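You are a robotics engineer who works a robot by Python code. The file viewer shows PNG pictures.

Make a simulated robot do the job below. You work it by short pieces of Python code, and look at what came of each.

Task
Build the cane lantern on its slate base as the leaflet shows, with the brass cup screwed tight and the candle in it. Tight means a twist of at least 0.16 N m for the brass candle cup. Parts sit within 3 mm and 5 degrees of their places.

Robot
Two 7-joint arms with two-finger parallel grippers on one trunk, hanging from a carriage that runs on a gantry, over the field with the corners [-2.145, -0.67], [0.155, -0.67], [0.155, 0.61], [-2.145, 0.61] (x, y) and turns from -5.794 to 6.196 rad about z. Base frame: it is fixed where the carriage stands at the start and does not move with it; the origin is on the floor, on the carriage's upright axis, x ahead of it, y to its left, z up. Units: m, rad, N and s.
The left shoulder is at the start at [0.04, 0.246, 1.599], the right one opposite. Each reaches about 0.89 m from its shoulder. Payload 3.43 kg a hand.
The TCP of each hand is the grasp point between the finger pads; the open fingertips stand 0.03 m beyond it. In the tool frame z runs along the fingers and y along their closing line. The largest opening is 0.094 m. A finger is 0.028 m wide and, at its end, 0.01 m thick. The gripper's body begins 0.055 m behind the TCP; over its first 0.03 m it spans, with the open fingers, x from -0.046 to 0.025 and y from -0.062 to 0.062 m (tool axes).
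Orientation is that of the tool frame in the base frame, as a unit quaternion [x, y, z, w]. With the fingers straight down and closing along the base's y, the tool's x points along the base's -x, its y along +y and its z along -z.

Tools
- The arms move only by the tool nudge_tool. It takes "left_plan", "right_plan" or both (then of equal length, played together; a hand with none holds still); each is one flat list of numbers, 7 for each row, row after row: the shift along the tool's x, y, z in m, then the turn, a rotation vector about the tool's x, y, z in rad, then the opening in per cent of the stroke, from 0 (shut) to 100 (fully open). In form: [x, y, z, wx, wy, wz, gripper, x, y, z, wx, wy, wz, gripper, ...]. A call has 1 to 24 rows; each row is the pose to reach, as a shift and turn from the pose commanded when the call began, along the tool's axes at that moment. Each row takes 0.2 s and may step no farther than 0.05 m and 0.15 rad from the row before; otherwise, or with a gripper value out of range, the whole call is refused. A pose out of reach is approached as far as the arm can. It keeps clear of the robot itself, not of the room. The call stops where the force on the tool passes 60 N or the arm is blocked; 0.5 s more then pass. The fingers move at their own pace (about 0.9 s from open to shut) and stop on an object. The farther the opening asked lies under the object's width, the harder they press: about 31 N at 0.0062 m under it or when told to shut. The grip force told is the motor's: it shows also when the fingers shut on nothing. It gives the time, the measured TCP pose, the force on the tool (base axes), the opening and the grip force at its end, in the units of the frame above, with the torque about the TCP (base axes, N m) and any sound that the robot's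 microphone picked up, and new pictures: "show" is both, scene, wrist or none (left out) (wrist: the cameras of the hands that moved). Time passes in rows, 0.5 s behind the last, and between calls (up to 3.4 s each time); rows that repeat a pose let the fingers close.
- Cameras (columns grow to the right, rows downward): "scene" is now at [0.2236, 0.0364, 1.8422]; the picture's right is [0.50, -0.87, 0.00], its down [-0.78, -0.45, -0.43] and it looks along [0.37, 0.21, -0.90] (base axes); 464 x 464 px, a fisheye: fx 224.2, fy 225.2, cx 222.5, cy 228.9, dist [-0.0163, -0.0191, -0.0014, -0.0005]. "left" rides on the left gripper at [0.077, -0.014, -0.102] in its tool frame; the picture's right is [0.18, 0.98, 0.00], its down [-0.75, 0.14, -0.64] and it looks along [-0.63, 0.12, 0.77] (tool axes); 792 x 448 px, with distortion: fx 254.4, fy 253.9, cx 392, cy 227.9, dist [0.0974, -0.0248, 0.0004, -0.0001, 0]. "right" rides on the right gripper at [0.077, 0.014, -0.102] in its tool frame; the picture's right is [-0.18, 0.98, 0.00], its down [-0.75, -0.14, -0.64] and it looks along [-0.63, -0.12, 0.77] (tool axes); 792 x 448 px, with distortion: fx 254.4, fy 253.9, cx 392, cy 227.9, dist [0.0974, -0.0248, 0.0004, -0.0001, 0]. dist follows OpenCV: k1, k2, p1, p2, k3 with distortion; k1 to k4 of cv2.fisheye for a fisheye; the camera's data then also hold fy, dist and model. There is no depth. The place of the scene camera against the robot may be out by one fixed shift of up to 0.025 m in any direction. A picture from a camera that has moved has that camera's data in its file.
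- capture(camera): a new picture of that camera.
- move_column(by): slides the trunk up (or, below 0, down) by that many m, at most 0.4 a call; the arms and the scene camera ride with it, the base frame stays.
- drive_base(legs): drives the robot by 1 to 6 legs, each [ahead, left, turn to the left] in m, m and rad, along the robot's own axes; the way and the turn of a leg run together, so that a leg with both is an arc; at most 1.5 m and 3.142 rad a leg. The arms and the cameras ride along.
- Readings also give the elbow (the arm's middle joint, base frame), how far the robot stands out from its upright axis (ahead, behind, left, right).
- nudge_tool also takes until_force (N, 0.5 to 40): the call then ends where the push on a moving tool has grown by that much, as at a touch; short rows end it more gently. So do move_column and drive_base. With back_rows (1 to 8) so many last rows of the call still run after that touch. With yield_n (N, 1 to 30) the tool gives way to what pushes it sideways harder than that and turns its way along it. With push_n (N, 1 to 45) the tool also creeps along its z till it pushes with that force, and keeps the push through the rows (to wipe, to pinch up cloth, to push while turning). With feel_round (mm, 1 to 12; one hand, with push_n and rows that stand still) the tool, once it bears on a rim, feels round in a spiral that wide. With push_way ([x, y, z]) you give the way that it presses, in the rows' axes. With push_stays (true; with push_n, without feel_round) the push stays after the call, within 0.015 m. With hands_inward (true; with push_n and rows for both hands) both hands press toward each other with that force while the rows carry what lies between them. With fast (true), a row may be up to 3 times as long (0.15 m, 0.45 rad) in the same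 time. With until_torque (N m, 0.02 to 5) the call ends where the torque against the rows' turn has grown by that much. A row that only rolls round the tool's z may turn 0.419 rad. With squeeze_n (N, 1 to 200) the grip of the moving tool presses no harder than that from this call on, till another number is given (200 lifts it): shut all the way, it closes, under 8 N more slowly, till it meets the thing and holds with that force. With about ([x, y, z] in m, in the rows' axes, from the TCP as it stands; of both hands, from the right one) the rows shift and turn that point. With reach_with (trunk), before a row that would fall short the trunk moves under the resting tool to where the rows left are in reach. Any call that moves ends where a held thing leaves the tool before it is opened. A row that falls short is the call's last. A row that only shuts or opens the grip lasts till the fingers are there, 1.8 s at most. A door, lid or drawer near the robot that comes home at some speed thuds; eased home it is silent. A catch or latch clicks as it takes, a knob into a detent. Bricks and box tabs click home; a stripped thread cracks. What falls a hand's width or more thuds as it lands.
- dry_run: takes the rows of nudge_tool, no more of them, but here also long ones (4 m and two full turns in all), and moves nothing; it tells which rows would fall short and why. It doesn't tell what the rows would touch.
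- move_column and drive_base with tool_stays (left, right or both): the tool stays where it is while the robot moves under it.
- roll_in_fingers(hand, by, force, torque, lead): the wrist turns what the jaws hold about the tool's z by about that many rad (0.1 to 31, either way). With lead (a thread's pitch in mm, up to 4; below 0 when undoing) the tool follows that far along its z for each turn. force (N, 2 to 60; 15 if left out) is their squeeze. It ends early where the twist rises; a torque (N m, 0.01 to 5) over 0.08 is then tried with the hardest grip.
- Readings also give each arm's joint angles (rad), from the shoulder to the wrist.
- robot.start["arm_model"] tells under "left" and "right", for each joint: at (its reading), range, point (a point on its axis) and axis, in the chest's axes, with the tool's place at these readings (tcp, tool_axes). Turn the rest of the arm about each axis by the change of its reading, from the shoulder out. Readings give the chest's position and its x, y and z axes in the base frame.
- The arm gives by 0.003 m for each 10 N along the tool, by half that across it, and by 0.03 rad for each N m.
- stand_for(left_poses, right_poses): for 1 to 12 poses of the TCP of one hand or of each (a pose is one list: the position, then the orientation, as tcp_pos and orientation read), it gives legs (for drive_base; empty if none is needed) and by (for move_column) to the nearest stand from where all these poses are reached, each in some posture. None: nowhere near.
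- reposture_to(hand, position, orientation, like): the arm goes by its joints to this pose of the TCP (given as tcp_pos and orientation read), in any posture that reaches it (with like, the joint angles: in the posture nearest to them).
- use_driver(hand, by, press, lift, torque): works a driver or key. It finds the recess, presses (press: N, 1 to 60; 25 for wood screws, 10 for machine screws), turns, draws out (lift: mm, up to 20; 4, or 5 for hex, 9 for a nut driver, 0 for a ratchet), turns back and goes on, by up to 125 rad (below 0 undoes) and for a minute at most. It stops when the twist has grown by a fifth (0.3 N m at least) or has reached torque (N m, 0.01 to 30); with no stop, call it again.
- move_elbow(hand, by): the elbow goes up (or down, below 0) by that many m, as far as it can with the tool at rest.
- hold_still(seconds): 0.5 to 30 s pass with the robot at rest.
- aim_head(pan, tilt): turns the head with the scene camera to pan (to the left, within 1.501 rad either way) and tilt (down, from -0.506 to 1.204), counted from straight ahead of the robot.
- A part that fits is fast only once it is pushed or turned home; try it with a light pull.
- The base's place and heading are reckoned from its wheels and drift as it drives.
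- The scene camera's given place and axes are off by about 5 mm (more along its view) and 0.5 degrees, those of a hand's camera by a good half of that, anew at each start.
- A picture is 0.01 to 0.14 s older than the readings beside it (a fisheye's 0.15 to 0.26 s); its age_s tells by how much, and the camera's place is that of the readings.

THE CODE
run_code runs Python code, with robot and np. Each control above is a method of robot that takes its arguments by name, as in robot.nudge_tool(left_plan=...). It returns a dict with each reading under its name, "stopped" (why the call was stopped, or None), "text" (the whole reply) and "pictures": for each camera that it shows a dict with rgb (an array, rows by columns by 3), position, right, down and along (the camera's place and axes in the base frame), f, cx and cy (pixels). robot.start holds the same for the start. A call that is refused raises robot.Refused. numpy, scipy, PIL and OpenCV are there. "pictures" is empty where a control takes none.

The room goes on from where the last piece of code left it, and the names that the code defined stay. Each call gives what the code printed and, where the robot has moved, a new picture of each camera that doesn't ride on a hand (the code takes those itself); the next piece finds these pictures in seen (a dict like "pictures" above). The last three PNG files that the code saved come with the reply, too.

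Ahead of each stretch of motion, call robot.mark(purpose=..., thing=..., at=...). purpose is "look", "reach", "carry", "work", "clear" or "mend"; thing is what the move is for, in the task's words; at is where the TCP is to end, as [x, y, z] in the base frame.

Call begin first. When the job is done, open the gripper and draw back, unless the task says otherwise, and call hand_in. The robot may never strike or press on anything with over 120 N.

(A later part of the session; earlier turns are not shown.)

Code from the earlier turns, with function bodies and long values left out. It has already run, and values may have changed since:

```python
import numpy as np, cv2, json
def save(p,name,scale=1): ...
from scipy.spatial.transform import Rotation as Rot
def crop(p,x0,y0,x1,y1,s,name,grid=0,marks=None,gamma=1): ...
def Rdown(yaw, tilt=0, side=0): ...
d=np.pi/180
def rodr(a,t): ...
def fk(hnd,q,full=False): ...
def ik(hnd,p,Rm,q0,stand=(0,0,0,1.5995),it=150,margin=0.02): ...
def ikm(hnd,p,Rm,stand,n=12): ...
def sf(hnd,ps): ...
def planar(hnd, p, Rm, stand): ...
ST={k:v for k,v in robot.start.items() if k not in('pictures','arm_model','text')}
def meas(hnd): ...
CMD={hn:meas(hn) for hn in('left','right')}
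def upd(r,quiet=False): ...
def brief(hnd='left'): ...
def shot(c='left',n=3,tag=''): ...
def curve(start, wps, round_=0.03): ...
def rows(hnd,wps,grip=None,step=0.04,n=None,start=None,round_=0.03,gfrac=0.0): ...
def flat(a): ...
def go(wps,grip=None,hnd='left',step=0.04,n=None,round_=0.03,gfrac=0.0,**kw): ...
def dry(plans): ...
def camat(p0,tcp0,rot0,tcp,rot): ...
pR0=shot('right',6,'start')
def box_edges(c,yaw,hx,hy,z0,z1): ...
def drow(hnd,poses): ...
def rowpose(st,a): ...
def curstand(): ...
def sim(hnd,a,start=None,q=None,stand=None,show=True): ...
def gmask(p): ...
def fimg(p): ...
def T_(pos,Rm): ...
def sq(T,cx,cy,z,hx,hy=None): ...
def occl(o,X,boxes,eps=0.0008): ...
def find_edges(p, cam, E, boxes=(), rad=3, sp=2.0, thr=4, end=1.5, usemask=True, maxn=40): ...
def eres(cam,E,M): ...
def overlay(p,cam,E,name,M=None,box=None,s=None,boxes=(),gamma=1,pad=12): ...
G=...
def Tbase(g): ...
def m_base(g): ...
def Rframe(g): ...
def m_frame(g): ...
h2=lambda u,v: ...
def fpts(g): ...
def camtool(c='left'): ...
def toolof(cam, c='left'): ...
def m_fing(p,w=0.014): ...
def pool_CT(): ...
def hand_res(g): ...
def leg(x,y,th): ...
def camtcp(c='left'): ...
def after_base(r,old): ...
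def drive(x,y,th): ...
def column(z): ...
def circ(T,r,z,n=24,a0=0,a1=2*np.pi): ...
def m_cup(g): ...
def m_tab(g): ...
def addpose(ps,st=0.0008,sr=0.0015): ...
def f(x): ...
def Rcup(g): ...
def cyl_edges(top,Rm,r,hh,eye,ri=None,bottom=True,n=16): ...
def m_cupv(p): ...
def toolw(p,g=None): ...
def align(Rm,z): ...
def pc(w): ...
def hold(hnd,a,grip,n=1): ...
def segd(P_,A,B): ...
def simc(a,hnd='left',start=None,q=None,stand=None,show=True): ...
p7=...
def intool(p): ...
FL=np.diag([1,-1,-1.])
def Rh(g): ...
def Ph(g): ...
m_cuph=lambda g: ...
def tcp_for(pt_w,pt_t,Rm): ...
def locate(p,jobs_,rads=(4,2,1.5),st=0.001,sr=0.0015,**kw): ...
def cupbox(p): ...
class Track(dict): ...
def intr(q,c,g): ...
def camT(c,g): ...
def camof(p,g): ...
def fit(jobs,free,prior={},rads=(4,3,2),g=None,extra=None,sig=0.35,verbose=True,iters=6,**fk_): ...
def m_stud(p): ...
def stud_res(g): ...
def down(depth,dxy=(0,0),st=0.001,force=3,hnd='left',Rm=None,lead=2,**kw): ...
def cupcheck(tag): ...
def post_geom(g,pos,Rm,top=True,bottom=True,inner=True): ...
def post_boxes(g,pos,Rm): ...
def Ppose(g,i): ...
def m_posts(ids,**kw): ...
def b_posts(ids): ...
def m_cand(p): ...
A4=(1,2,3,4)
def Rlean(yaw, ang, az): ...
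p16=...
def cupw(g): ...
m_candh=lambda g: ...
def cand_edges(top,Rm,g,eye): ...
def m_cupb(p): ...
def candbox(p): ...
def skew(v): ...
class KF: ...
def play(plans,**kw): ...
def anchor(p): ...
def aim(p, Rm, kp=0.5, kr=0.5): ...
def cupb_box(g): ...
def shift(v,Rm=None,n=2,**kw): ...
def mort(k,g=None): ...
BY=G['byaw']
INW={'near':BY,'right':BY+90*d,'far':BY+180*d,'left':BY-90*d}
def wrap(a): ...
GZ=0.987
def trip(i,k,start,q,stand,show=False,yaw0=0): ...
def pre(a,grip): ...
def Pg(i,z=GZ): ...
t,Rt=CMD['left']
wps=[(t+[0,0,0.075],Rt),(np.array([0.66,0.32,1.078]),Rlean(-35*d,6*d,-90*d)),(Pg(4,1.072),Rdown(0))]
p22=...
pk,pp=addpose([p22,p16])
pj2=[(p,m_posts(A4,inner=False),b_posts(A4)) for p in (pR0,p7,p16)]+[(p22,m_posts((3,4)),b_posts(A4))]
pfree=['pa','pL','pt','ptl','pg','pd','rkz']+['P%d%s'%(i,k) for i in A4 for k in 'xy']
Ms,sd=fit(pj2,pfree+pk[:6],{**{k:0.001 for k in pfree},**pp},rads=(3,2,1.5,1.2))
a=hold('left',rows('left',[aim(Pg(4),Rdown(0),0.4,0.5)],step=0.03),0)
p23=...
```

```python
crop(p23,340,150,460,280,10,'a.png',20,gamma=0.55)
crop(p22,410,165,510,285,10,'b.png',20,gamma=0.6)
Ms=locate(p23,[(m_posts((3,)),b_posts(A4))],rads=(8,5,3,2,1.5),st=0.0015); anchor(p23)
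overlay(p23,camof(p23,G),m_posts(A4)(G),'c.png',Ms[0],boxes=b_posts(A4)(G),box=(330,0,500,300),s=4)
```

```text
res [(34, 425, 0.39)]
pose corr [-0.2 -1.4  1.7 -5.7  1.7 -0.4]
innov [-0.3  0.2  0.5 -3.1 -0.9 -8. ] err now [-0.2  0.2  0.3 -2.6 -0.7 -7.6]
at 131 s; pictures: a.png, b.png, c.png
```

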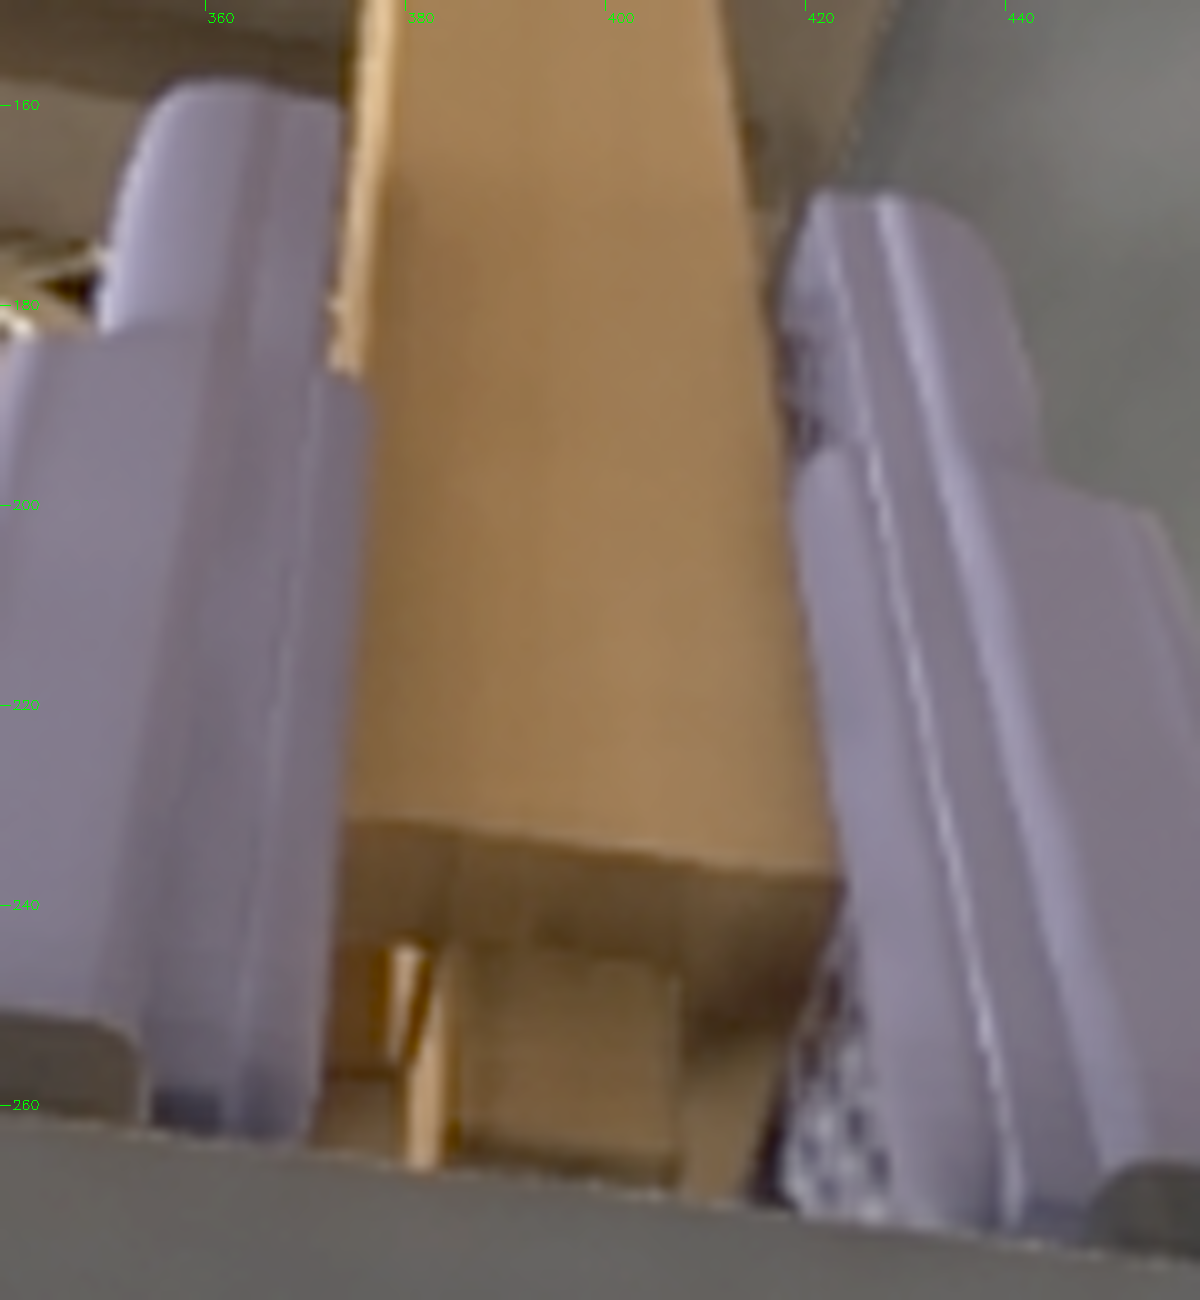

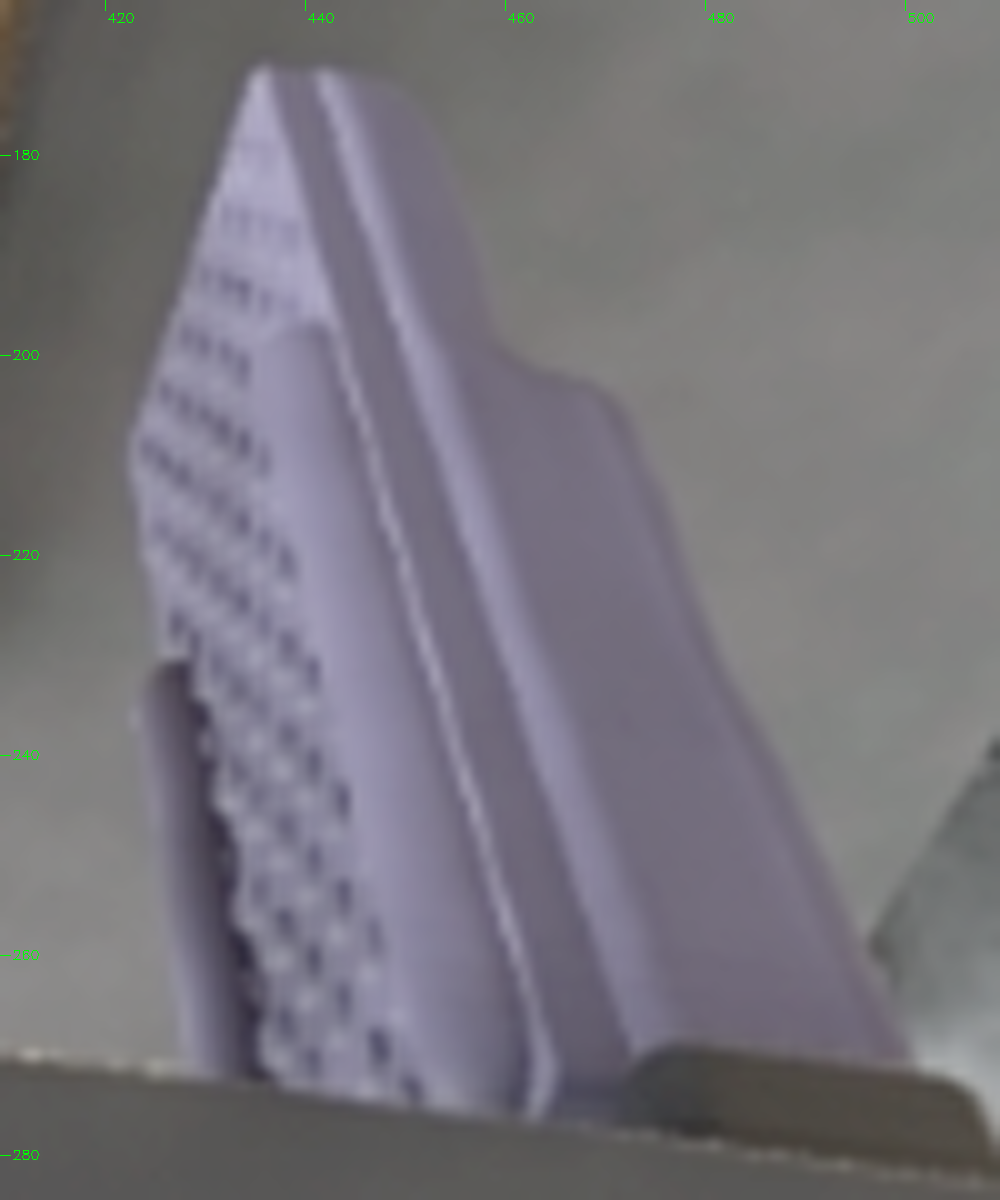

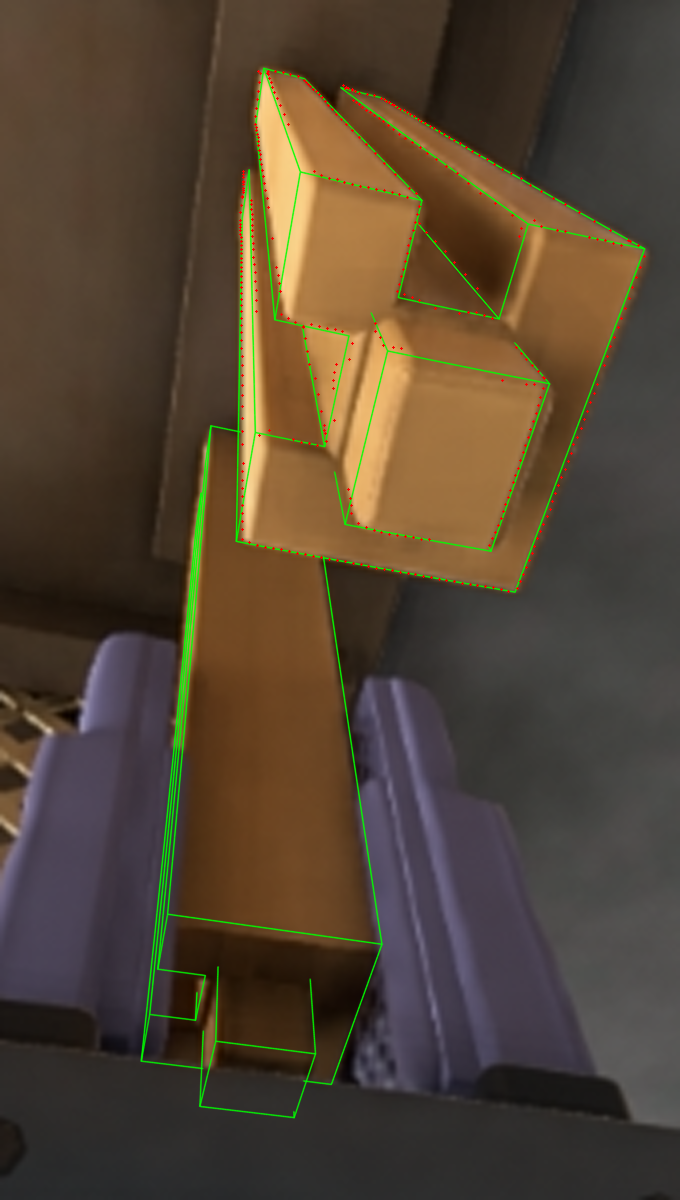

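```python
t23,R23=toolw(p23)
def set_inhand(pos,Rm,p):
    t,Rt=toolw(p); ph=Rt.inv().apply(pos-t); G.update(hx=ph[0],hy=ph[1],hz=ph[2]); rv=Rot.from_matrix(Rt.inv().as_matrix()@Rm@FL).as_rotvec(); return ph,Rt.inv().as_matrix()@Rm
HB={}
def hold_post(i,p):
    ph,Rm=set_inhand(*Ppose(G,i),p); k=int(np.round(np.arctan2(Rm[1,0],Rm[0,0])/(np.pi/2))); HB['R0']=rodr([0,0,1],k*np.pi/2)@FL
    rv=Rot.from_matrix(Rm@HB['R0'].T).as_rotvec(); G.update(hrx=rv[0],hry=rv[1],hrz=rv[2]); HB['z']=ph[2]; print('in hand',ph,rv)
def Rhh(g): return Rot.from_rotvec([g['hrx'],g['hry'],g['hrz']]).as_matrix()@HB['R0']
def m_posth(g):
    # edges of the held post that the left camera sees well, in tool axes
    Rm=Rot.from_rotvec([g['hrx'],g['hry'],g['hrz']]).as_matrix(); T=T_(Ph(g),Rm); a,w,Lp=g['pa'],g['pg'],g['pL']; c=0.0003
    E=[T([[a-c,a-c,0],[a-c,a-c,-0.125]]),T([[-a+c,-a+c,-0.01],[-a+c,-a+c,-0.09]]),T([[a,-a,-Lp+c],[a,-w,-Lp+c]]),T([[a,w,-Lp+c],[a,a,-Lp+c]]),T([[a,-a,-c],[a,-w,-c]]),T([[a,w,-c],[a,a,-c]])]
    gr=max(HB['R0'][0,0],HB['R0'][0,1])>0.5
    if gr: E+=[T([[a,w,0],[a,w,-Lp]]),T([[a,-w,0],[a,-w,-Lp]])]
    else: E+=[T([[a,-w,-c],[a,w,-c]]),T([[a,-w,-Lp+c],[a,w,-Lp+c]])]
    return [tuple(e) for e in E]
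def heldbox(p,hs=(0.014,0.014,0.1)):
    def f(g):
        t,Rt=toolw(p,g); return [(t+Rt.apply(Ph(g)-[0,0,hs[2]-0.012]),Rt.as_matrix(),hs)]+STATIC(g)
    return f
PLACED=[]
def STATIC(g):
    c=np.array([g['bx'],g['by'],g['bz']]); B=[(c+[0,0,0.014],np.eye(3),[0.024,0.024,0.015]),(c+[0,0,0.055],np.eye(3),[0.021,0.021,0.034])]
    for k in PLACED: B.append((mort(k,g)+[0,0,0.09],rodr([0,0,1],BY),[0.013,0.013,0.092]))
    return B
hold_post(4,p23)
def post_target(k,h_):
    Rw=Rot.from_matrix(rodr([0,0,1],INW[k])@Rhh(G).T); return (mort(k)+[0,0,h_]-Rw.apply(Ph(G)),Rw)
tp=post_target('far',0.03); yw=wrap(INW['far']-G['P4w']); t,Rt=CMD['left']
wps=[(t+[0,0,0.04],Rt),(np.array([0.84,0.32,1.04]),Rdown(yw*0.15)),(np.array([0.62,0.29,1.04]),Rdown(yw*0.8)),tp]
a=rows('left',wps,round_=0.02); simc(a)
if 'every row' in dry({'left':a})['text']:
    robot.mark(purpose='carry',thing='post',at=post_target('far',0)[0].tolist())
    play({'left':a}); p24=shot('left',5,'P4 over far'); save(p24,'b.png',2)
```

```text
in hand [ 0.0005 -0.0002  0.1454] [ 0.0001  0.0025 -0.0021]
[ 1.07  0.75 -1.34  0.66 -1.22 -0.13  1.94] err 0.0000 elbow [0.62 0.48 1.38] tcp [0.874 0.394 1.007] leaf 0.221 
[ 1.09  0.8  -1.32  0.81 -1.27 -0.17  1.96] err 0.0001 elbow [0.62 0.49 1.39] tcp [0.866 0.378 1.03 ] leaf 0.228 
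[ 1.1   0.79 -1.33  0.91 -1.28 -0.19  1.93] err 0.0000 elbow [0.62 0.49 1.39] tcp [0.853 0.349 1.035] leaf 0.231 
[ 1.11  0.78 -1.35  0.99 -1.3  -0.21  1.88] err 0.0000 elbow [0.62 0.49 1.39] tcp [0.84  0.322 1.04 ] leaf 0.236 
[ 1.1   0.82 -1.36  1.11 -1.3  -0.22  1.83] err 0.0000 elbow [0.62 0.5  1.39] tcp [0.821 0.317 1.04 ] leaf 0.221 
[ 1.08  0.86 -1.37  1.23 -1.3  -0.23  1.77] err 0.0000 elbow [0.62 0.52 1.39] tcp [0.801 0.315 1.04 ] leaf 0.206 
[ 1.07  0.9  -1.38  1.33 -1.29 -0.24  1.7 ] err 0.0000 elbow [0.61 0.53 1.39] tcp [0.781 0.312 1.04 ] leaf 0.193 
[ 1.06  0.92 -1.4   1.42 -1.29 -0.26  1.63] err 0.0000 elbow [0.61 0.54 1.39] tcp [0.761 0.309 1.04 ] leaf 0.182 
[ 1.06  0.95 -1.41  1.51 -1.28 -0.27  1.55] err 0.0000 elbow [0.61 0.54 1.39] tcp [0.741 0.307 1.04 ] leaf 0.172 
[ 1.05  0.97 -1.43  1.59 -1.28 -0.29  1.48] err 0.0000 elbow [0.61 0.55 1.39] tcp [0.721 0.304 1.04 ] leaf 0.164 
[ 1.05  0.98 -1.45  1.66 -1.27 -0.31  1.4 ] err 0.0000 elbow [0.6  0.55 1.39] tcp [0.701 0.301 1.04 ] leaf 0.158 
[ 1.04  0.99 -1.46  1.73 -1.27 -0.33  1.32] err 0.0000 elbow [0.6  0.56 1.39] tcp [0.681 0.298 1.04 ] leaf 0.153 
[ 1.04  1.   -1.48  1.8  -1.27 -0.35  1.24] err 0.0000 elbow [0.6  0.56 1.39] tcp [0.661 0.296 1.04 ] leaf 0.151 
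[ 1.03  1.   -1.5   1.86 -1.27 -0.38  1.16] err 0.0000 elbow [0.6  0.56 1.39] tcp [0.642 0.293 1.04 ] leaf 0.150 
[ 1.03  1.   -1.52  1.92 -1.27 -0.4   1.08] err 0.0000 elbow [0.6  0.56 1.39] tcp [0.621 0.29  1.04 ] leaf 0.150 
[ 1.01  0.98 -1.55  1.99 -1.27 -0.45  1.03] err 0.0000 elbow [0.6  0.56 1.38] tcp [0.591 0.284 1.035] leaf 0.152 
[ 0.99  0.95 -1.58  2.04 -1.27 -0.51  0.98] err 0.0000 elbow [0.6  0.55 1.38] tcp [0.559 0.277 1.029] leaf 0.158 
[ 0.98  0.91 -1.61  2.09 -1.28 -0.56  0.93] err 0.0000 elbow [0.6  0.54 1.37] tcp [0.528 0.27  1.024] leaf 0.165 
[ 0.97  0.88 -1.63  2.11 -1.28 -0.59  0.91] err 0.0000 elbow [0.6  0.53 1.36] tcp [0.512 0.267 1.021] leaf 0.170 
every row is in reach
t 135.4 stopped None tcp [0.5152 0.2703 1.0202] yaw -133.59 z [ 0.0008 -0.0018 -1.    ] F [0.2, 0.4, -0.7] M [0.02, 0.01, -0.01] open 0.0252 31.1 q [ 0.98  0.9  -1.66  2.11 -1.26 -0.59  0.89]
at 135 s; pictures: scene, b.png
```

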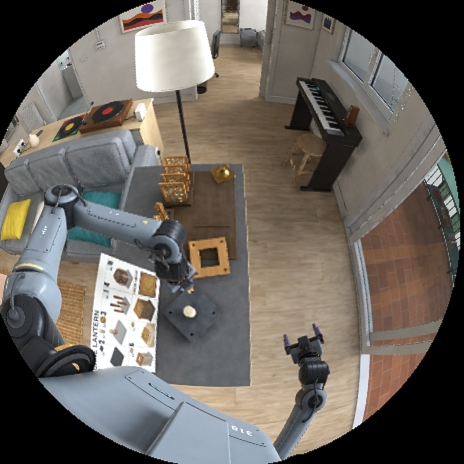

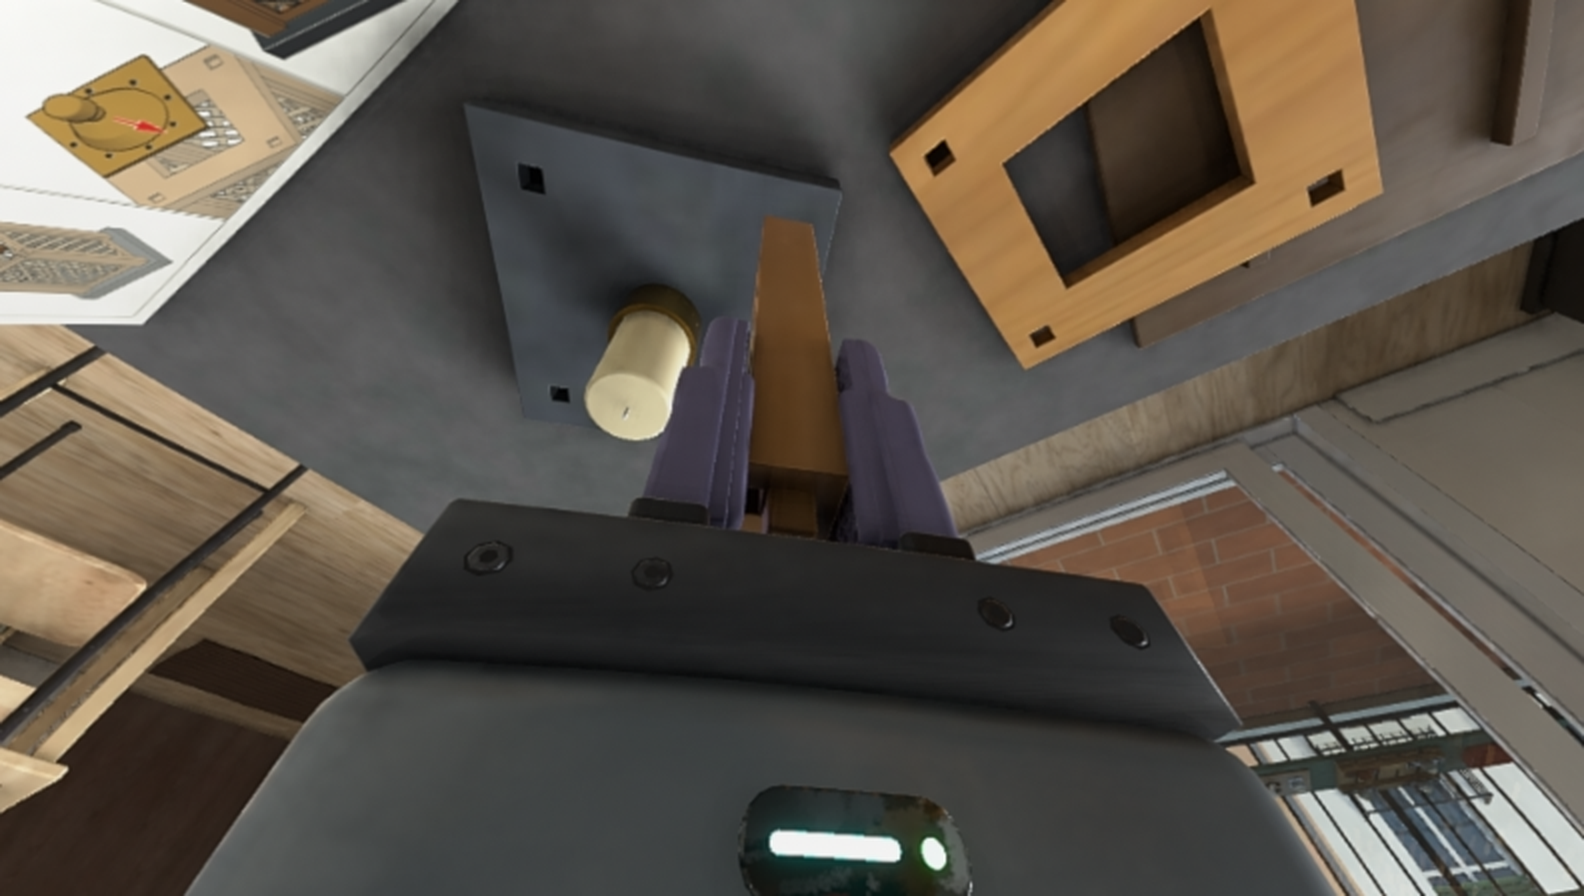

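```python
def fit_held(p,mf=None,pri=None,rads=(4,2,1.5),**kw):
    q=intool(p); q['mask']=cv2.erode(gmask(p),np.ones((5,5),np.uint8))
    Ms,sd=fit([(q,mf or m_posth)],['hx','hy','hz','hrx','hry','hrz'],pri or {'hz':(HB['z'],0.0003),'hrz':(0,0.005),'hrx':(0.,0.01),'hry':(0.,0.02)},rads=rads,**kw); return Ms[0]
def post_off(p,k,tl=0.012):
    t,Rt=toolw(p); Rw=Rt.as_matrix()@Rhh(G); foot=t+Rt.apply(Ph(G)); tip=foot-Rw[:,2]*tl; off=np.r_[(tip-mort(k))[:2],foot[2]-G['bz']]
    rv=Rot.from_matrix(Rw@rodr([0,0,1],INW[k]).T).as_rotvec(); print('tenon off (mm), shoulder height',(off*1000).round(2),'lean/yaw mrad',(rv*1000).round(1)); return off,rv
def look_post(k,tag,extra=(m_frame,),show=True):
    p=shot('left',5,tag); M=fit_held(p); Ms=locate(p,[(m_base,heldbox(p))]+[(m,heldbox(p)) for m in extra],thr=3,rads=(4,2,1.5),st=0.0012,sr=0.0025); anchor(p)
    if show:
        a_=overlay(p,camT('left',G),m_posth(G),'a.png',M,box=(350,90,450,260),s=6,gamma=0.7); overlay(p,camof(p,G),m_base(G),'b.png',Ms[0],gamma=0.7)
    return (p,)+post_off(p,k)
p24,off,rv=look_post('far','P4 over far')
pr24=shot('right',5); t,Rt=toolw(p24); foot=t+Rt.apply(Ph(G)); Rw=Rt.as_matrix()@Rhh(G)
locate(pr24,[(m_base,STATIC),m_frame],rads=(3,2,1.5),thr=3)
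E=post_geom(G,foot,Rw,inner=False)+sq(T_(foot,Rw),0,0,-0.012,0.005)
overlay(pr24,camof(pr24,G),E,'c.png',box=(640,190,740,290),s=10,boxes=post_boxes(G,foot,Rw)[:4],gamma=0.7)
```

```text
hx=-0.0003(0.0002) hy=0.0003(0.0002) hz=0.1455(0.0003) hrx=0.0037(0.0024) hry=0.0067(0.0014) hrz=-0.0042(0.0042)
res [(1036, 91, 0.17)]
res [(36, 126, 0.08), (36, 344, 0.07)]
pose corr [-0.8 -0.4 -0.7  1.4  0.6 -0.3]
innov [ 1.8  3.7 -0.8  1.1 -2.2 -1. ] err now [ 1.2  2.3 -0.4  1.  -1.9 -0.2]
tenon off (mm), shoulder height [ 1.99  2.99 29.12] lean/yaw mrad [ 6.5 -2.5  1.1]
res [(37, 94, 0.19), (37, 46, 0.08)]
pose corr [-0.8 -0.1 -0.2 -0.1 -0.2  0.2]
at 135 s; pictures: a.png, b.png, c.png
```

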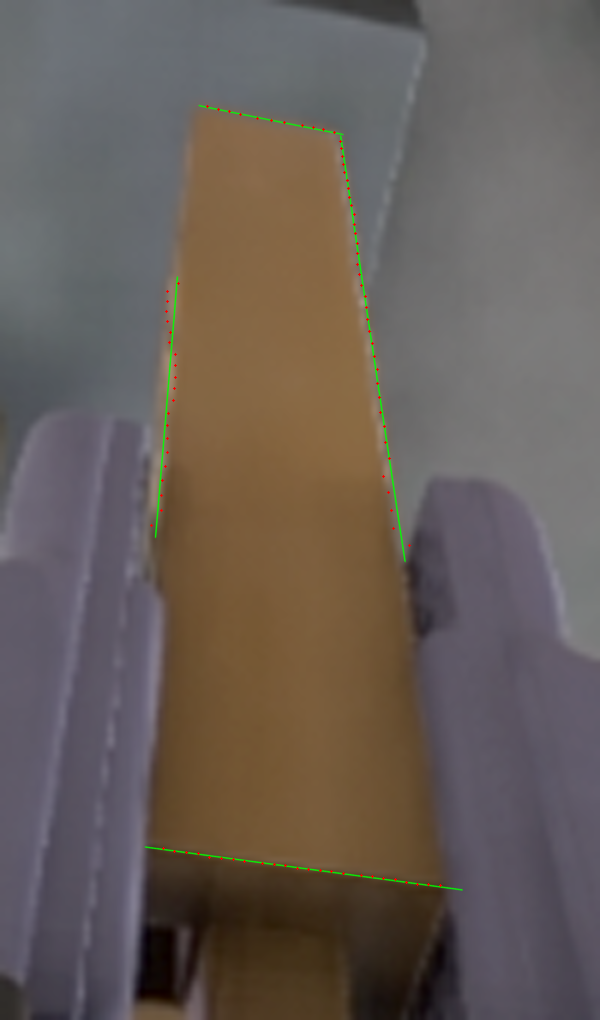

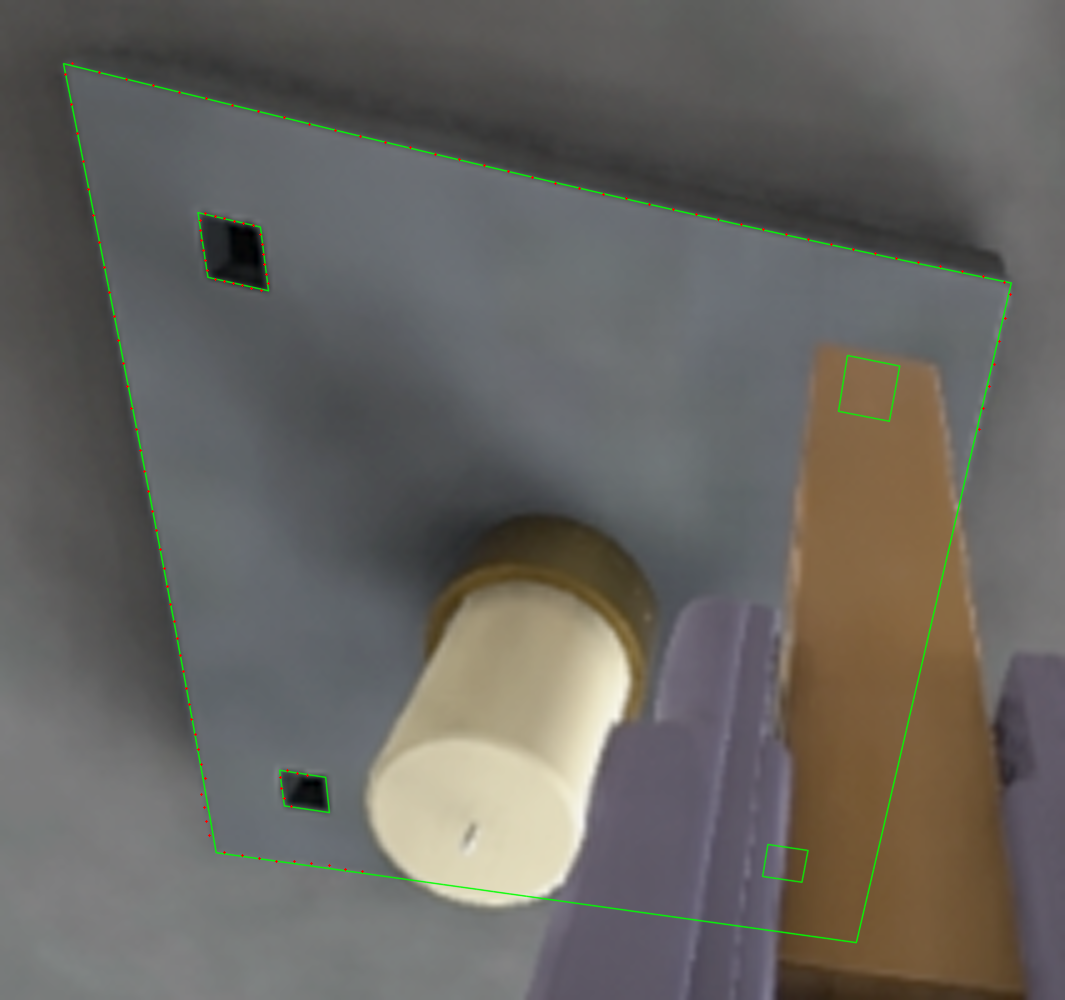

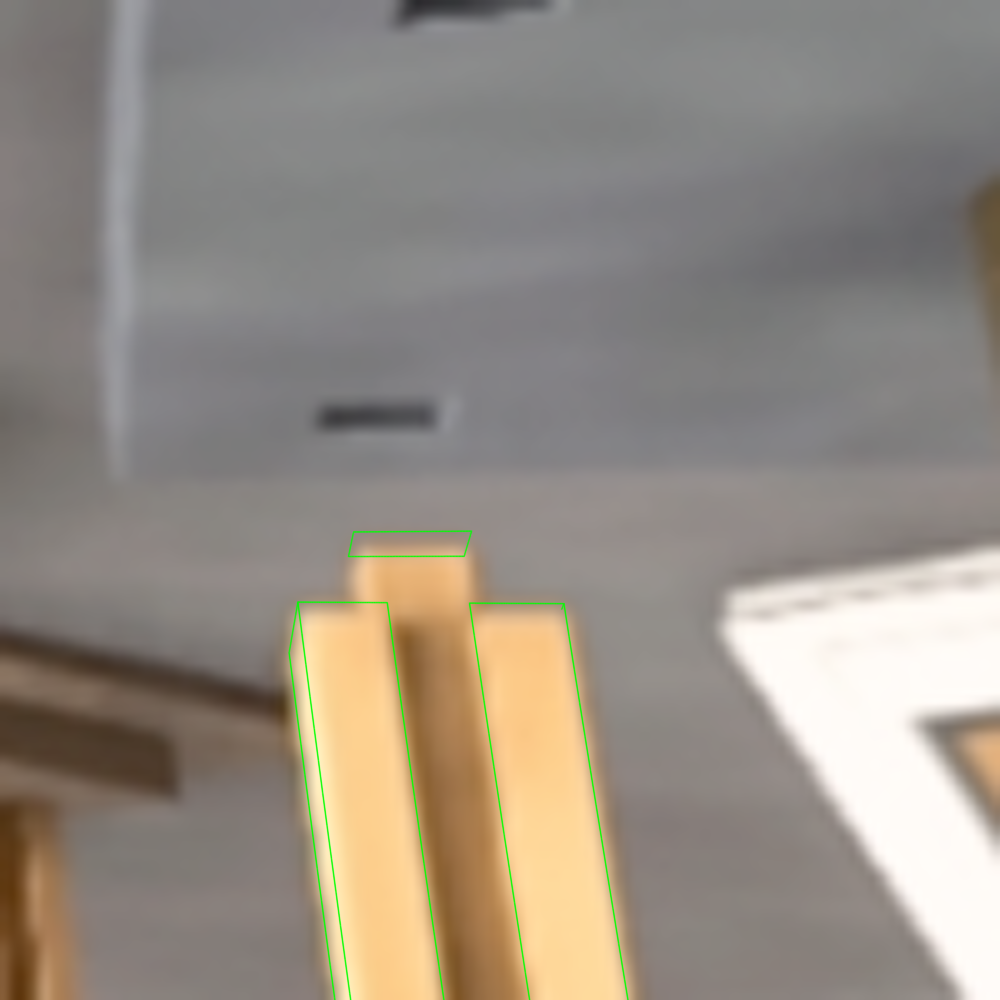

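```python
def post_target(k,h_,lean=0.5):
    Rw=Rot.from_matrix(rodr([0,0,1],INW[k])@(Rot.from_rotvec([G['hrx']*lean,G['hry']*lean,G['hrz']*lean]).as_matrix()@HB['R0']).T); return (mort(k)+[0,0,h_]-Rw.apply(Ph(G)),Rw)
go([aim(*post_target('far',0.014),0.3,0.3)],step=0.01)
p25,off,rv=look_post('far','P4 at far',show=False)
```

```text
t 136.4 stopped None tcp [0.5121 0.2685 1.0051] yaw -133.59 z [ 0.0013 -0.0081 -1.    ] F [0.2, 0.6, -0.6] M [-0.02, -0.02, -0.01] open 0.0252 31.3 q [ 0.95  0.89 -1.67  2.07 -1.2  -0.61  0.84]
hx=-0.0004(0.0002) hy=0.0004(0.0002) hz=0.1455(0.0003) hrx=0.0024(0.0024) hry=0.0061(0.0014) hrz=-0.0037(0.0042)
res [(1038, 91, 0.13)]
res [(38, 125, 0.11), (38, 342, 0.08)]
pose corr [-0.5 -0.5  1.   2.5 -0.2  1.4]
innov [-0.7  1.1 -1.1 -5.5 -1.2 -0.1] err now [-0.5  0.8 -0.8 -4.8 -1.   0.2]
tenon off (mm), shoulder height [-0.92 -0.52 13.01] lean/yaw mrad [-3.4 -2.2  1.6]
at 136 s; pictures: scene
```

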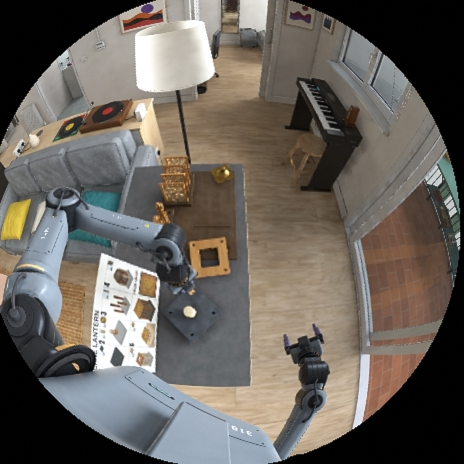

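```python
r=down(0.0165,(0.0008,0.0003),st=0.001,force=6,lead=1)
p26,off,rv=look_post('far','P4 in far?',show=False)
pr26=shot('right',5); crop(pr26,640,190,740,290,10,'c.png',gamma=0.7)
```

```text
stopped in row 17 (left hand): the force on the tool changed by as much as was asked; the commanded pose now lies on the row's line, as far along as the tool got
t 140.6 stopped stopped in row 17 (left hand): the force on the tool changed by as much as was asked; the commanded pose now lies on the row's line, as far along as the tool got tcp [0.5124 0.2675 0.9901] yaw -133.44 z [-0.0005 -0.0089 -1.    ] F [-0.1, -0.3, 0.3] M [0.04, 0.05, 0.0] open 0.0252 31.0 q [ 0.93  0.87 -1.67  2.03 -1.16 -0.62  0.8 ]
hx=-0.0004(0.0002) hy=0.0003(0.0002) hz=0.1454(0.0003) hrx=0.0035(0.0024) hry=0.0054(0.0014) hrz=-0.0021(0.0042)
res [(1039, 92, 0.15)]
res [(39, 125, 0.08), (39, 347, 0.09)]
pose corr [-0.2 -0.4  0.6  0.8 -0.7 -1. ]
innov [-0.1 -0.3  0.6 -2.4 -0.9  0.5] err now [-0.1 -0.2  0.2 -2.1 -0.8  0.5]
tenon off (mm), shoulder height [ 0.13 -0.97 -0.5 ] lean/yaw mrad [-0.8 -0.8  0.3]
at 141 s; pictures: scene, c.png
```

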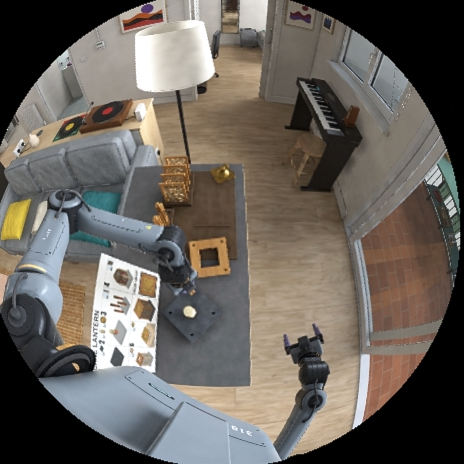

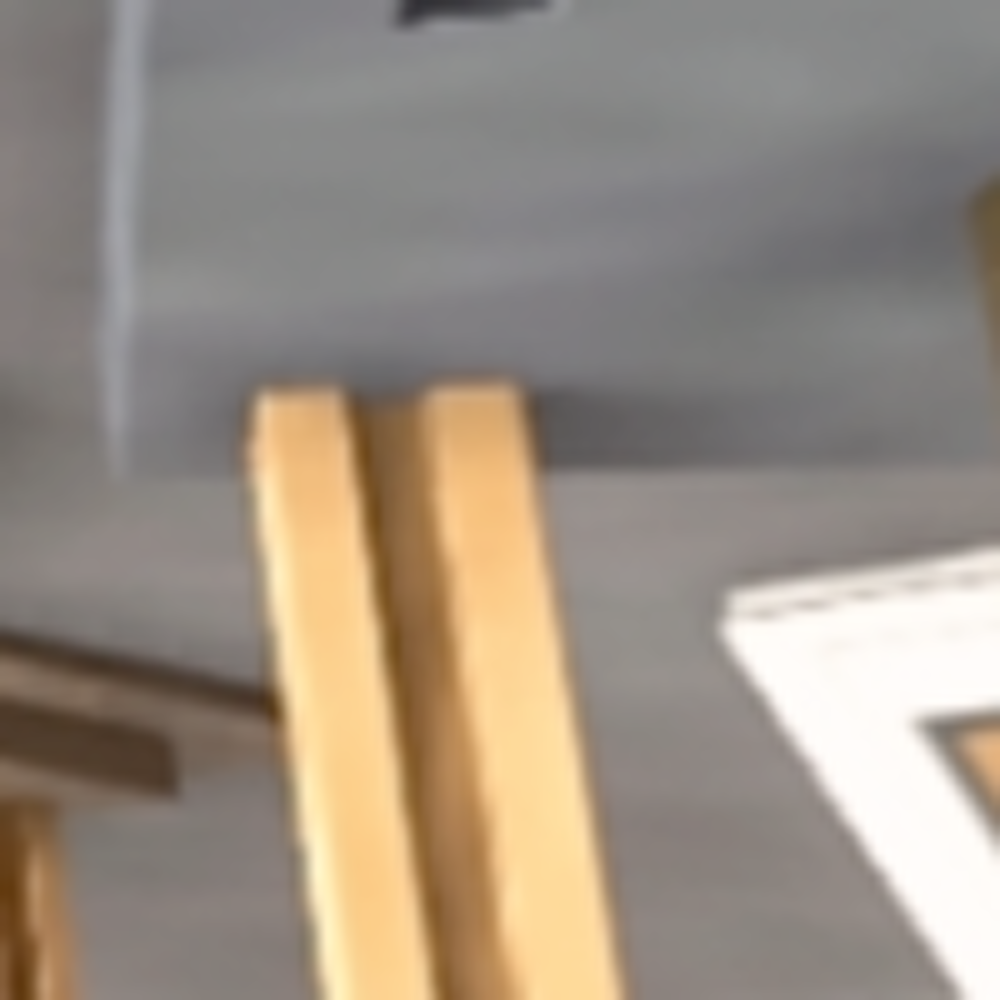

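```python
PLACED.append('far')
def leave_post(next_wps,grip=0.042,rise=0.082,show=False):
    t,Rt=CMD['left']
    a=rows('left',[(t+[0,0,rise],Rt)]+next_wps,grip=pc(grip),round_=0.02); Q=simc(a,show=show)
    return a
a=leave_post([(Pg(3,1.072),Rdown(0))],show=True)
if 'every row' in dry({'left':a})['text']:
    robot.mark(purpose='clear',thing='post',at=(CMD['left'][0]+[0,0,0.08]).tolist())
    play({'left':np.array([[0,0,0,0,0,0,pc(0.042)]])})
    robot.mark(purpose='reach',thing='post',at=Pg(3).tolist())
    play({'left':a}); p27=shot('left',5,'over P3')
    Ms=locate(p27,[(m_posts((2,3)),b_posts((1,2,3)))],rads=(5,3,2,1.5),st=0.0012,sr=0.002); anchor(p27)
    overlay(p27,camof(p27,G),m_posts((2,3))(G),'a.png',Ms[0],boxes=b_posts((1,2,3))(G))
    pr27=shot('right',5); crop(pr27,630,190,792,448,4,'c.png',gamma=0.7)
```

```text
[ 0.96  0.88 -1.66  2.08 -1.23 -0.6   0.86] err 0.0000 elbow [0.6  0.53 1.36] tcp [0.512 0.268 1.01 ] leaf 0.163 
[ 1.03  0.9  -1.63  2.18 -1.34 -0.55  0.97] err 0.0000 elbow [0.6  0.53 1.38] tcp [0.512 0.268 1.048] leaf 0.181 
[ 1.07  0.93 -1.59  2.22 -1.39 -0.49  1.07] err 0.0000 elbow [0.61 0.54 1.39] tcp [0.521 0.271 1.072] leaf 0.186 
[ 1.07  0.97 -1.58  2.19 -1.37 -0.47  1.13] err 0.0000 elbow [0.6  0.55 1.39] tcp [0.539 0.279 1.072] leaf 0.175 
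[ 1.07  1.01 -1.56  2.16 -1.36 -0.45  1.2 ] err 0.0000 elbow [0.6  0.56 1.4 ] tcp [0.556 0.286 1.072] leaf 0.166 
[ 1.07  1.04 -1.54  2.12 -1.34 -0.42  1.27] err 0.0000 elbow [0.6  0.57 1.4 ] tcp [0.574 0.294 1.072] leaf 0.157 
[ 1.07  1.06 -1.53  2.08 -1.33 -0.4   1.34] err 0.0000 elbow [0.59 0.58 1.41] tcp [0.592 0.301 1.072] leaf 0.150 
[ 1.07  1.09 -1.51  2.04 -1.32 -0.37  1.41] err 0.0000 elbow [0.59 0.58 1.41] tcp [0.61  0.309 1.072] leaf 0.144 
[ 1.07  1.1  -1.5   1.99 -1.31 -0.35  1.48] err 0.0000 elbow [0.59 0.59 1.41] tcp [0.627 0.316 1.072] leaf 0.141 
[ 1.07  1.11 -1.48  1.95 -1.3  -0.33  1.56] err 0.0000 elbow [0.59 0.59 1.42] tcp [0.645 0.324 1.072] leaf 0.139 
[ 1.08  1.12 -1.47  1.89 -1.3  -0.31  1.64] err 0.0000 elbow [0.59 0.59 1.42] tcp [0.663 0.331 1.072] leaf 0.138 
[ 1.08  1.13 -1.46  1.84 -1.29 -0.29  1.72] err 0.0000 elbow [0.59 0.6  1.42] tcp [0.681 0.338 1.072] leaf 0.139 
[ 1.08  1.13 -1.44  1.78 -1.29 -0.27  1.79] err 0.0000 elbow [0.59 0.6  1.42] tcp [0.699 0.346 1.072] leaf 0.142 
[ 1.08  1.12 -1.43  1.71 -1.29 -0.25  1.87] err 0.0000 elbow [0.59 0.59 1.42] tcp [0.716 0.353 1.072] leaf 0.146 
[ 1.08  1.12 -1.42  1.65 -1.29 -0.23  1.95] err 0.0000 elbow [0.59 0.59 1.42] tcp [0.734 0.361 1.072] leaf 0.153 
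[ 1.09  1.11 -1.41  1.57 -1.3  -0.21  2.03] err 0.0000 elbow [0.59 0.59 1.42] tcp [0.752 0.368 1.072] leaf 0.161 
[ 1.09  1.09 -1.39  1.5  -1.3  -0.2   2.1 ] err 0.0000 elbow [0.59 0.58 1.42] tcp [0.77  0.376 1.072] leaf 0.170 
[ 1.1   1.07 -1.38  1.41 -1.31 -0.18  2.18] err 0.0000 elbow [0.6  0.58 1.42] tcp [0.787 0.383 1.072] leaf 0.182 
[ 1.11  1.05 -1.37  1.32 -1.31 -0.17  2.25] err 0.0000 elbow [0.6  0.57 1.42] tcp [0.805 0.391 1.072] leaf 0.195 
[ 1.11  1.03 -1.37  1.28 -1.31 -0.16  2.28] err 0.0000 elbow [0.6  0.57 1.42] tcp [0.814 0.394 1.072] leaf 0.202 
every row is in reach
t 141.3 stopped None tcp [0.5118 0.2676 0.9898] yaw -133.48 z [-0.0005 -0.0089 -1.    ] F [-0.3, 0.3, 0.0] M [0.01, -0.01, 0.02] open 0.0421 0.1 q [ 0.93  0.87 -1.67  2.03 -1.17 -0.62  0.8 ]
t 146.0 stopped None tcp [0.8148 0.3934 1.0717] yaw -0.11 z [ 0.002 -0.002 -1.   ] F [-0.5, 0.2, -0.4] M [-0.03, 0.01, 0.03] open 0.0421 0.0 q [ 1.23  1.05 -1.57  1.31 -1.24 -0.08  2.33]
res [(41, 596, 0.37)]
pose corr [-1.2  0.7 -0.8 -1.3  0.2  1.2]
innov [ 0.8 -1.1 -0.7 -4.6 -2.3 -0.9] err now [ 0.5 -0.7 -0.4 -4.  -2.1 -0.5]
at 146 s; pictures: scene, a.png, c.png
```

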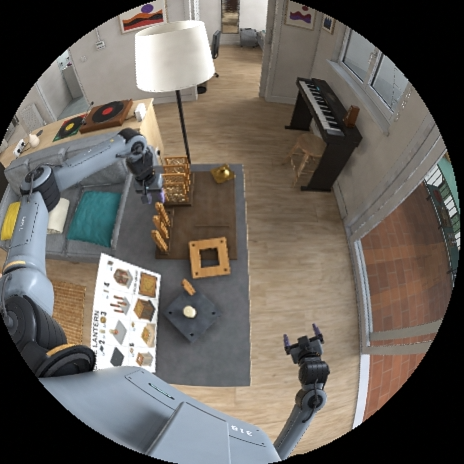

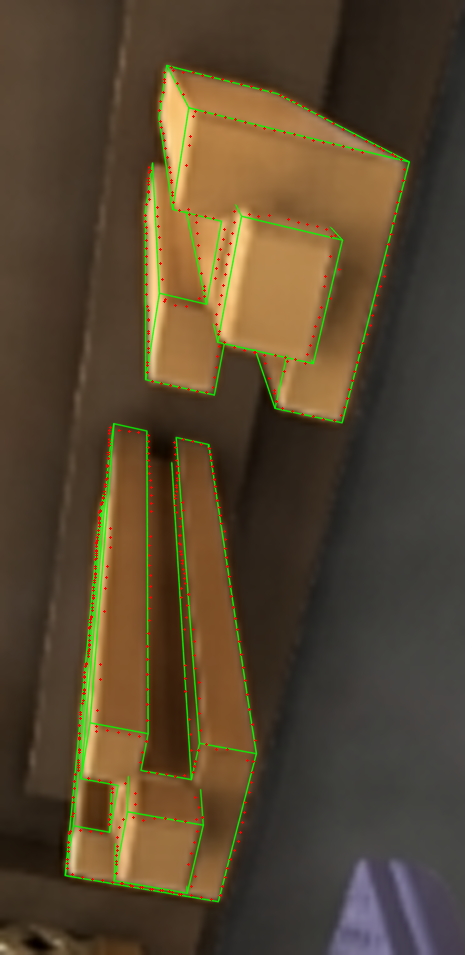

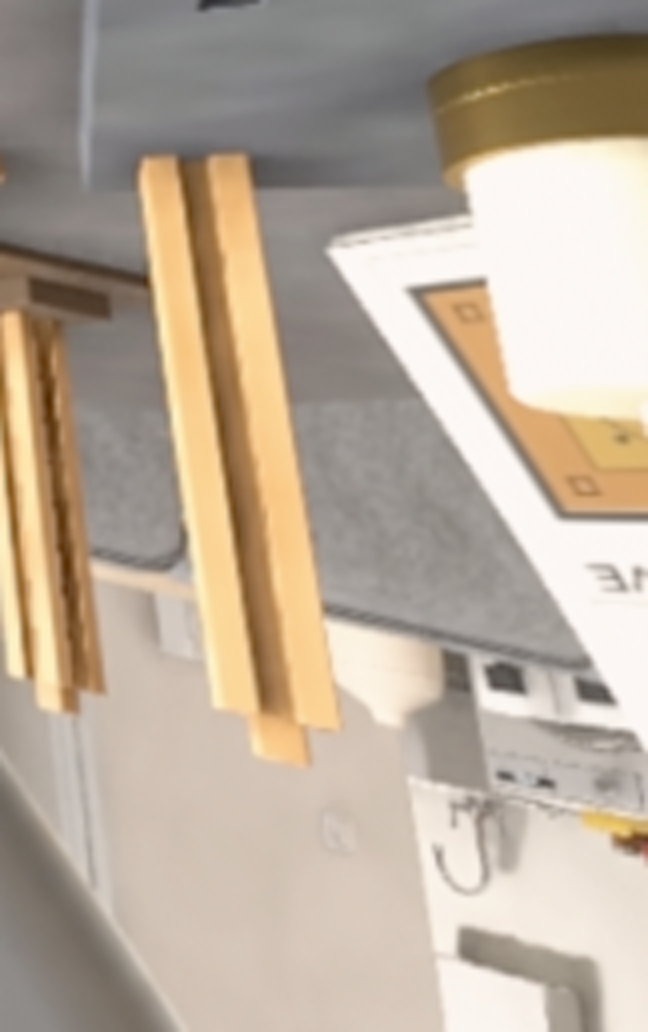

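```python
def grip_post(i,others):
    a=hold('left',rows('left',[aim(Pg(i),Rdown(0),0.4,0.5)],step=0.03),0)
    assert 'every row' in dry({'left':a})['text']
    play({'left':a}); p=shot('left',5,'P%d held'%i)
    Ms=locate(p,[(m_posts(others),b_posts(others+(i,)))] ,rads=(8,5,3,2,1.5),st=0.0015,sr=0.002); anchor(p); hold_post(i,p)
    overlay(p,camof(p,G),m_posts(others+(i,))(G),'c.png',Ms[0],boxes=b_posts(others+(i,))(G),box=(330,0,500,300),s=3); return p
p28=grip_post(3,(2,))
assert 0.024<ST['left_opening']<0.0265
tp=post_target('right',0.03); yw=wrap(INW['right']-G['P3w']); t,Rt=CMD['left']
wps=[(t+[0,0,0.04],Rt),(np.array([0.785,0.32,1.04]),Rdown(yw*0.15)),(np.array([0.56,0.175,1.04]),Rdown(yw*0.8)),tp]
a=rows('left',wps,round_=0.02); Q=simc(a,show=False); print(Q.min(0),Q.max(0))
if 'every row' in dry({'left':a})['text']:
    robot.mark(purpose='carry',thing='post',at=post_target('right',0)[0].tolist())
    play({'left':a}); p29,off,rv=look_post('right','P3 over right')
```

```text
every row is in reach
t 148.3 stopped None tcp [0.8131 0.394  0.9877] yaw -0.23 z [ 0.     0.004 -1.   ] F [0.2, 1.1, -0.6] M [-0.02, 0.0, 0.0] open 0.025 31.3 q [ 1.12  0.93 -1.65  1.12 -1.06 -0.06  2.27]
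res [(43, 382, 0.3)]
pose corr [-0.5 -0.9  1.4 -1.3  1.2  2.6]
innov [-1.4 -1.   1.9 -0.8 -0.5 -1.7] err now [-1.1 -0.7  1.2 -0.8 -0.4 -1.5]
in hand [-0.0017  0.0006  0.1468] [ 0.0012 -0.0005 -0.0014]
[ 1.1477  0.4422 -1.9457  1.1601 -1.2532 -0.5543  1.3664] [ 1.2728  0.9739 -1.6314  2.0758 -1.0988 -0.0605  2.2827]
every row is in reach
t 152.5 stopped None tcp [0.43   0.18   1.0202] yaw -133.33 z [ 0.0008 -0.0018 -1.    ] F [-0.2, 0.1, -0.9] M [-0.01, 0.0, -0.03] open 0.025 31.3 q [ 1.18  0.45 -1.94  2.07 -1.25 -0.56  1.35]
hx=-0.0020(0.0002) hy=0.0006(0.0001) hz=0.1466(0.0003) hrx=-0.0028(0.0010) hry=0.0039(0.0016) hrz=-0.0018(0.0039)
res [(1044, 158, 0.35)]
res [(44, 86, 0.11), (44, 64, 0.05)]
pose corr [-0.8 -0.6  0.2 -1.5 -1.   1.1]
innov [ 0.3  1.1 -2.5 -2.5 -2.6 -0.3] err now [ 0.2  0.7 -1.4 -2.4 -2.  -0. ]
tenon off (mm), shoulder height [ 0.6   0.55 27.67] lean/yaw mrad [-1.8 -7.9  0.8]
at 153 s; pictures: scene, c.png, a.png, b.png
```

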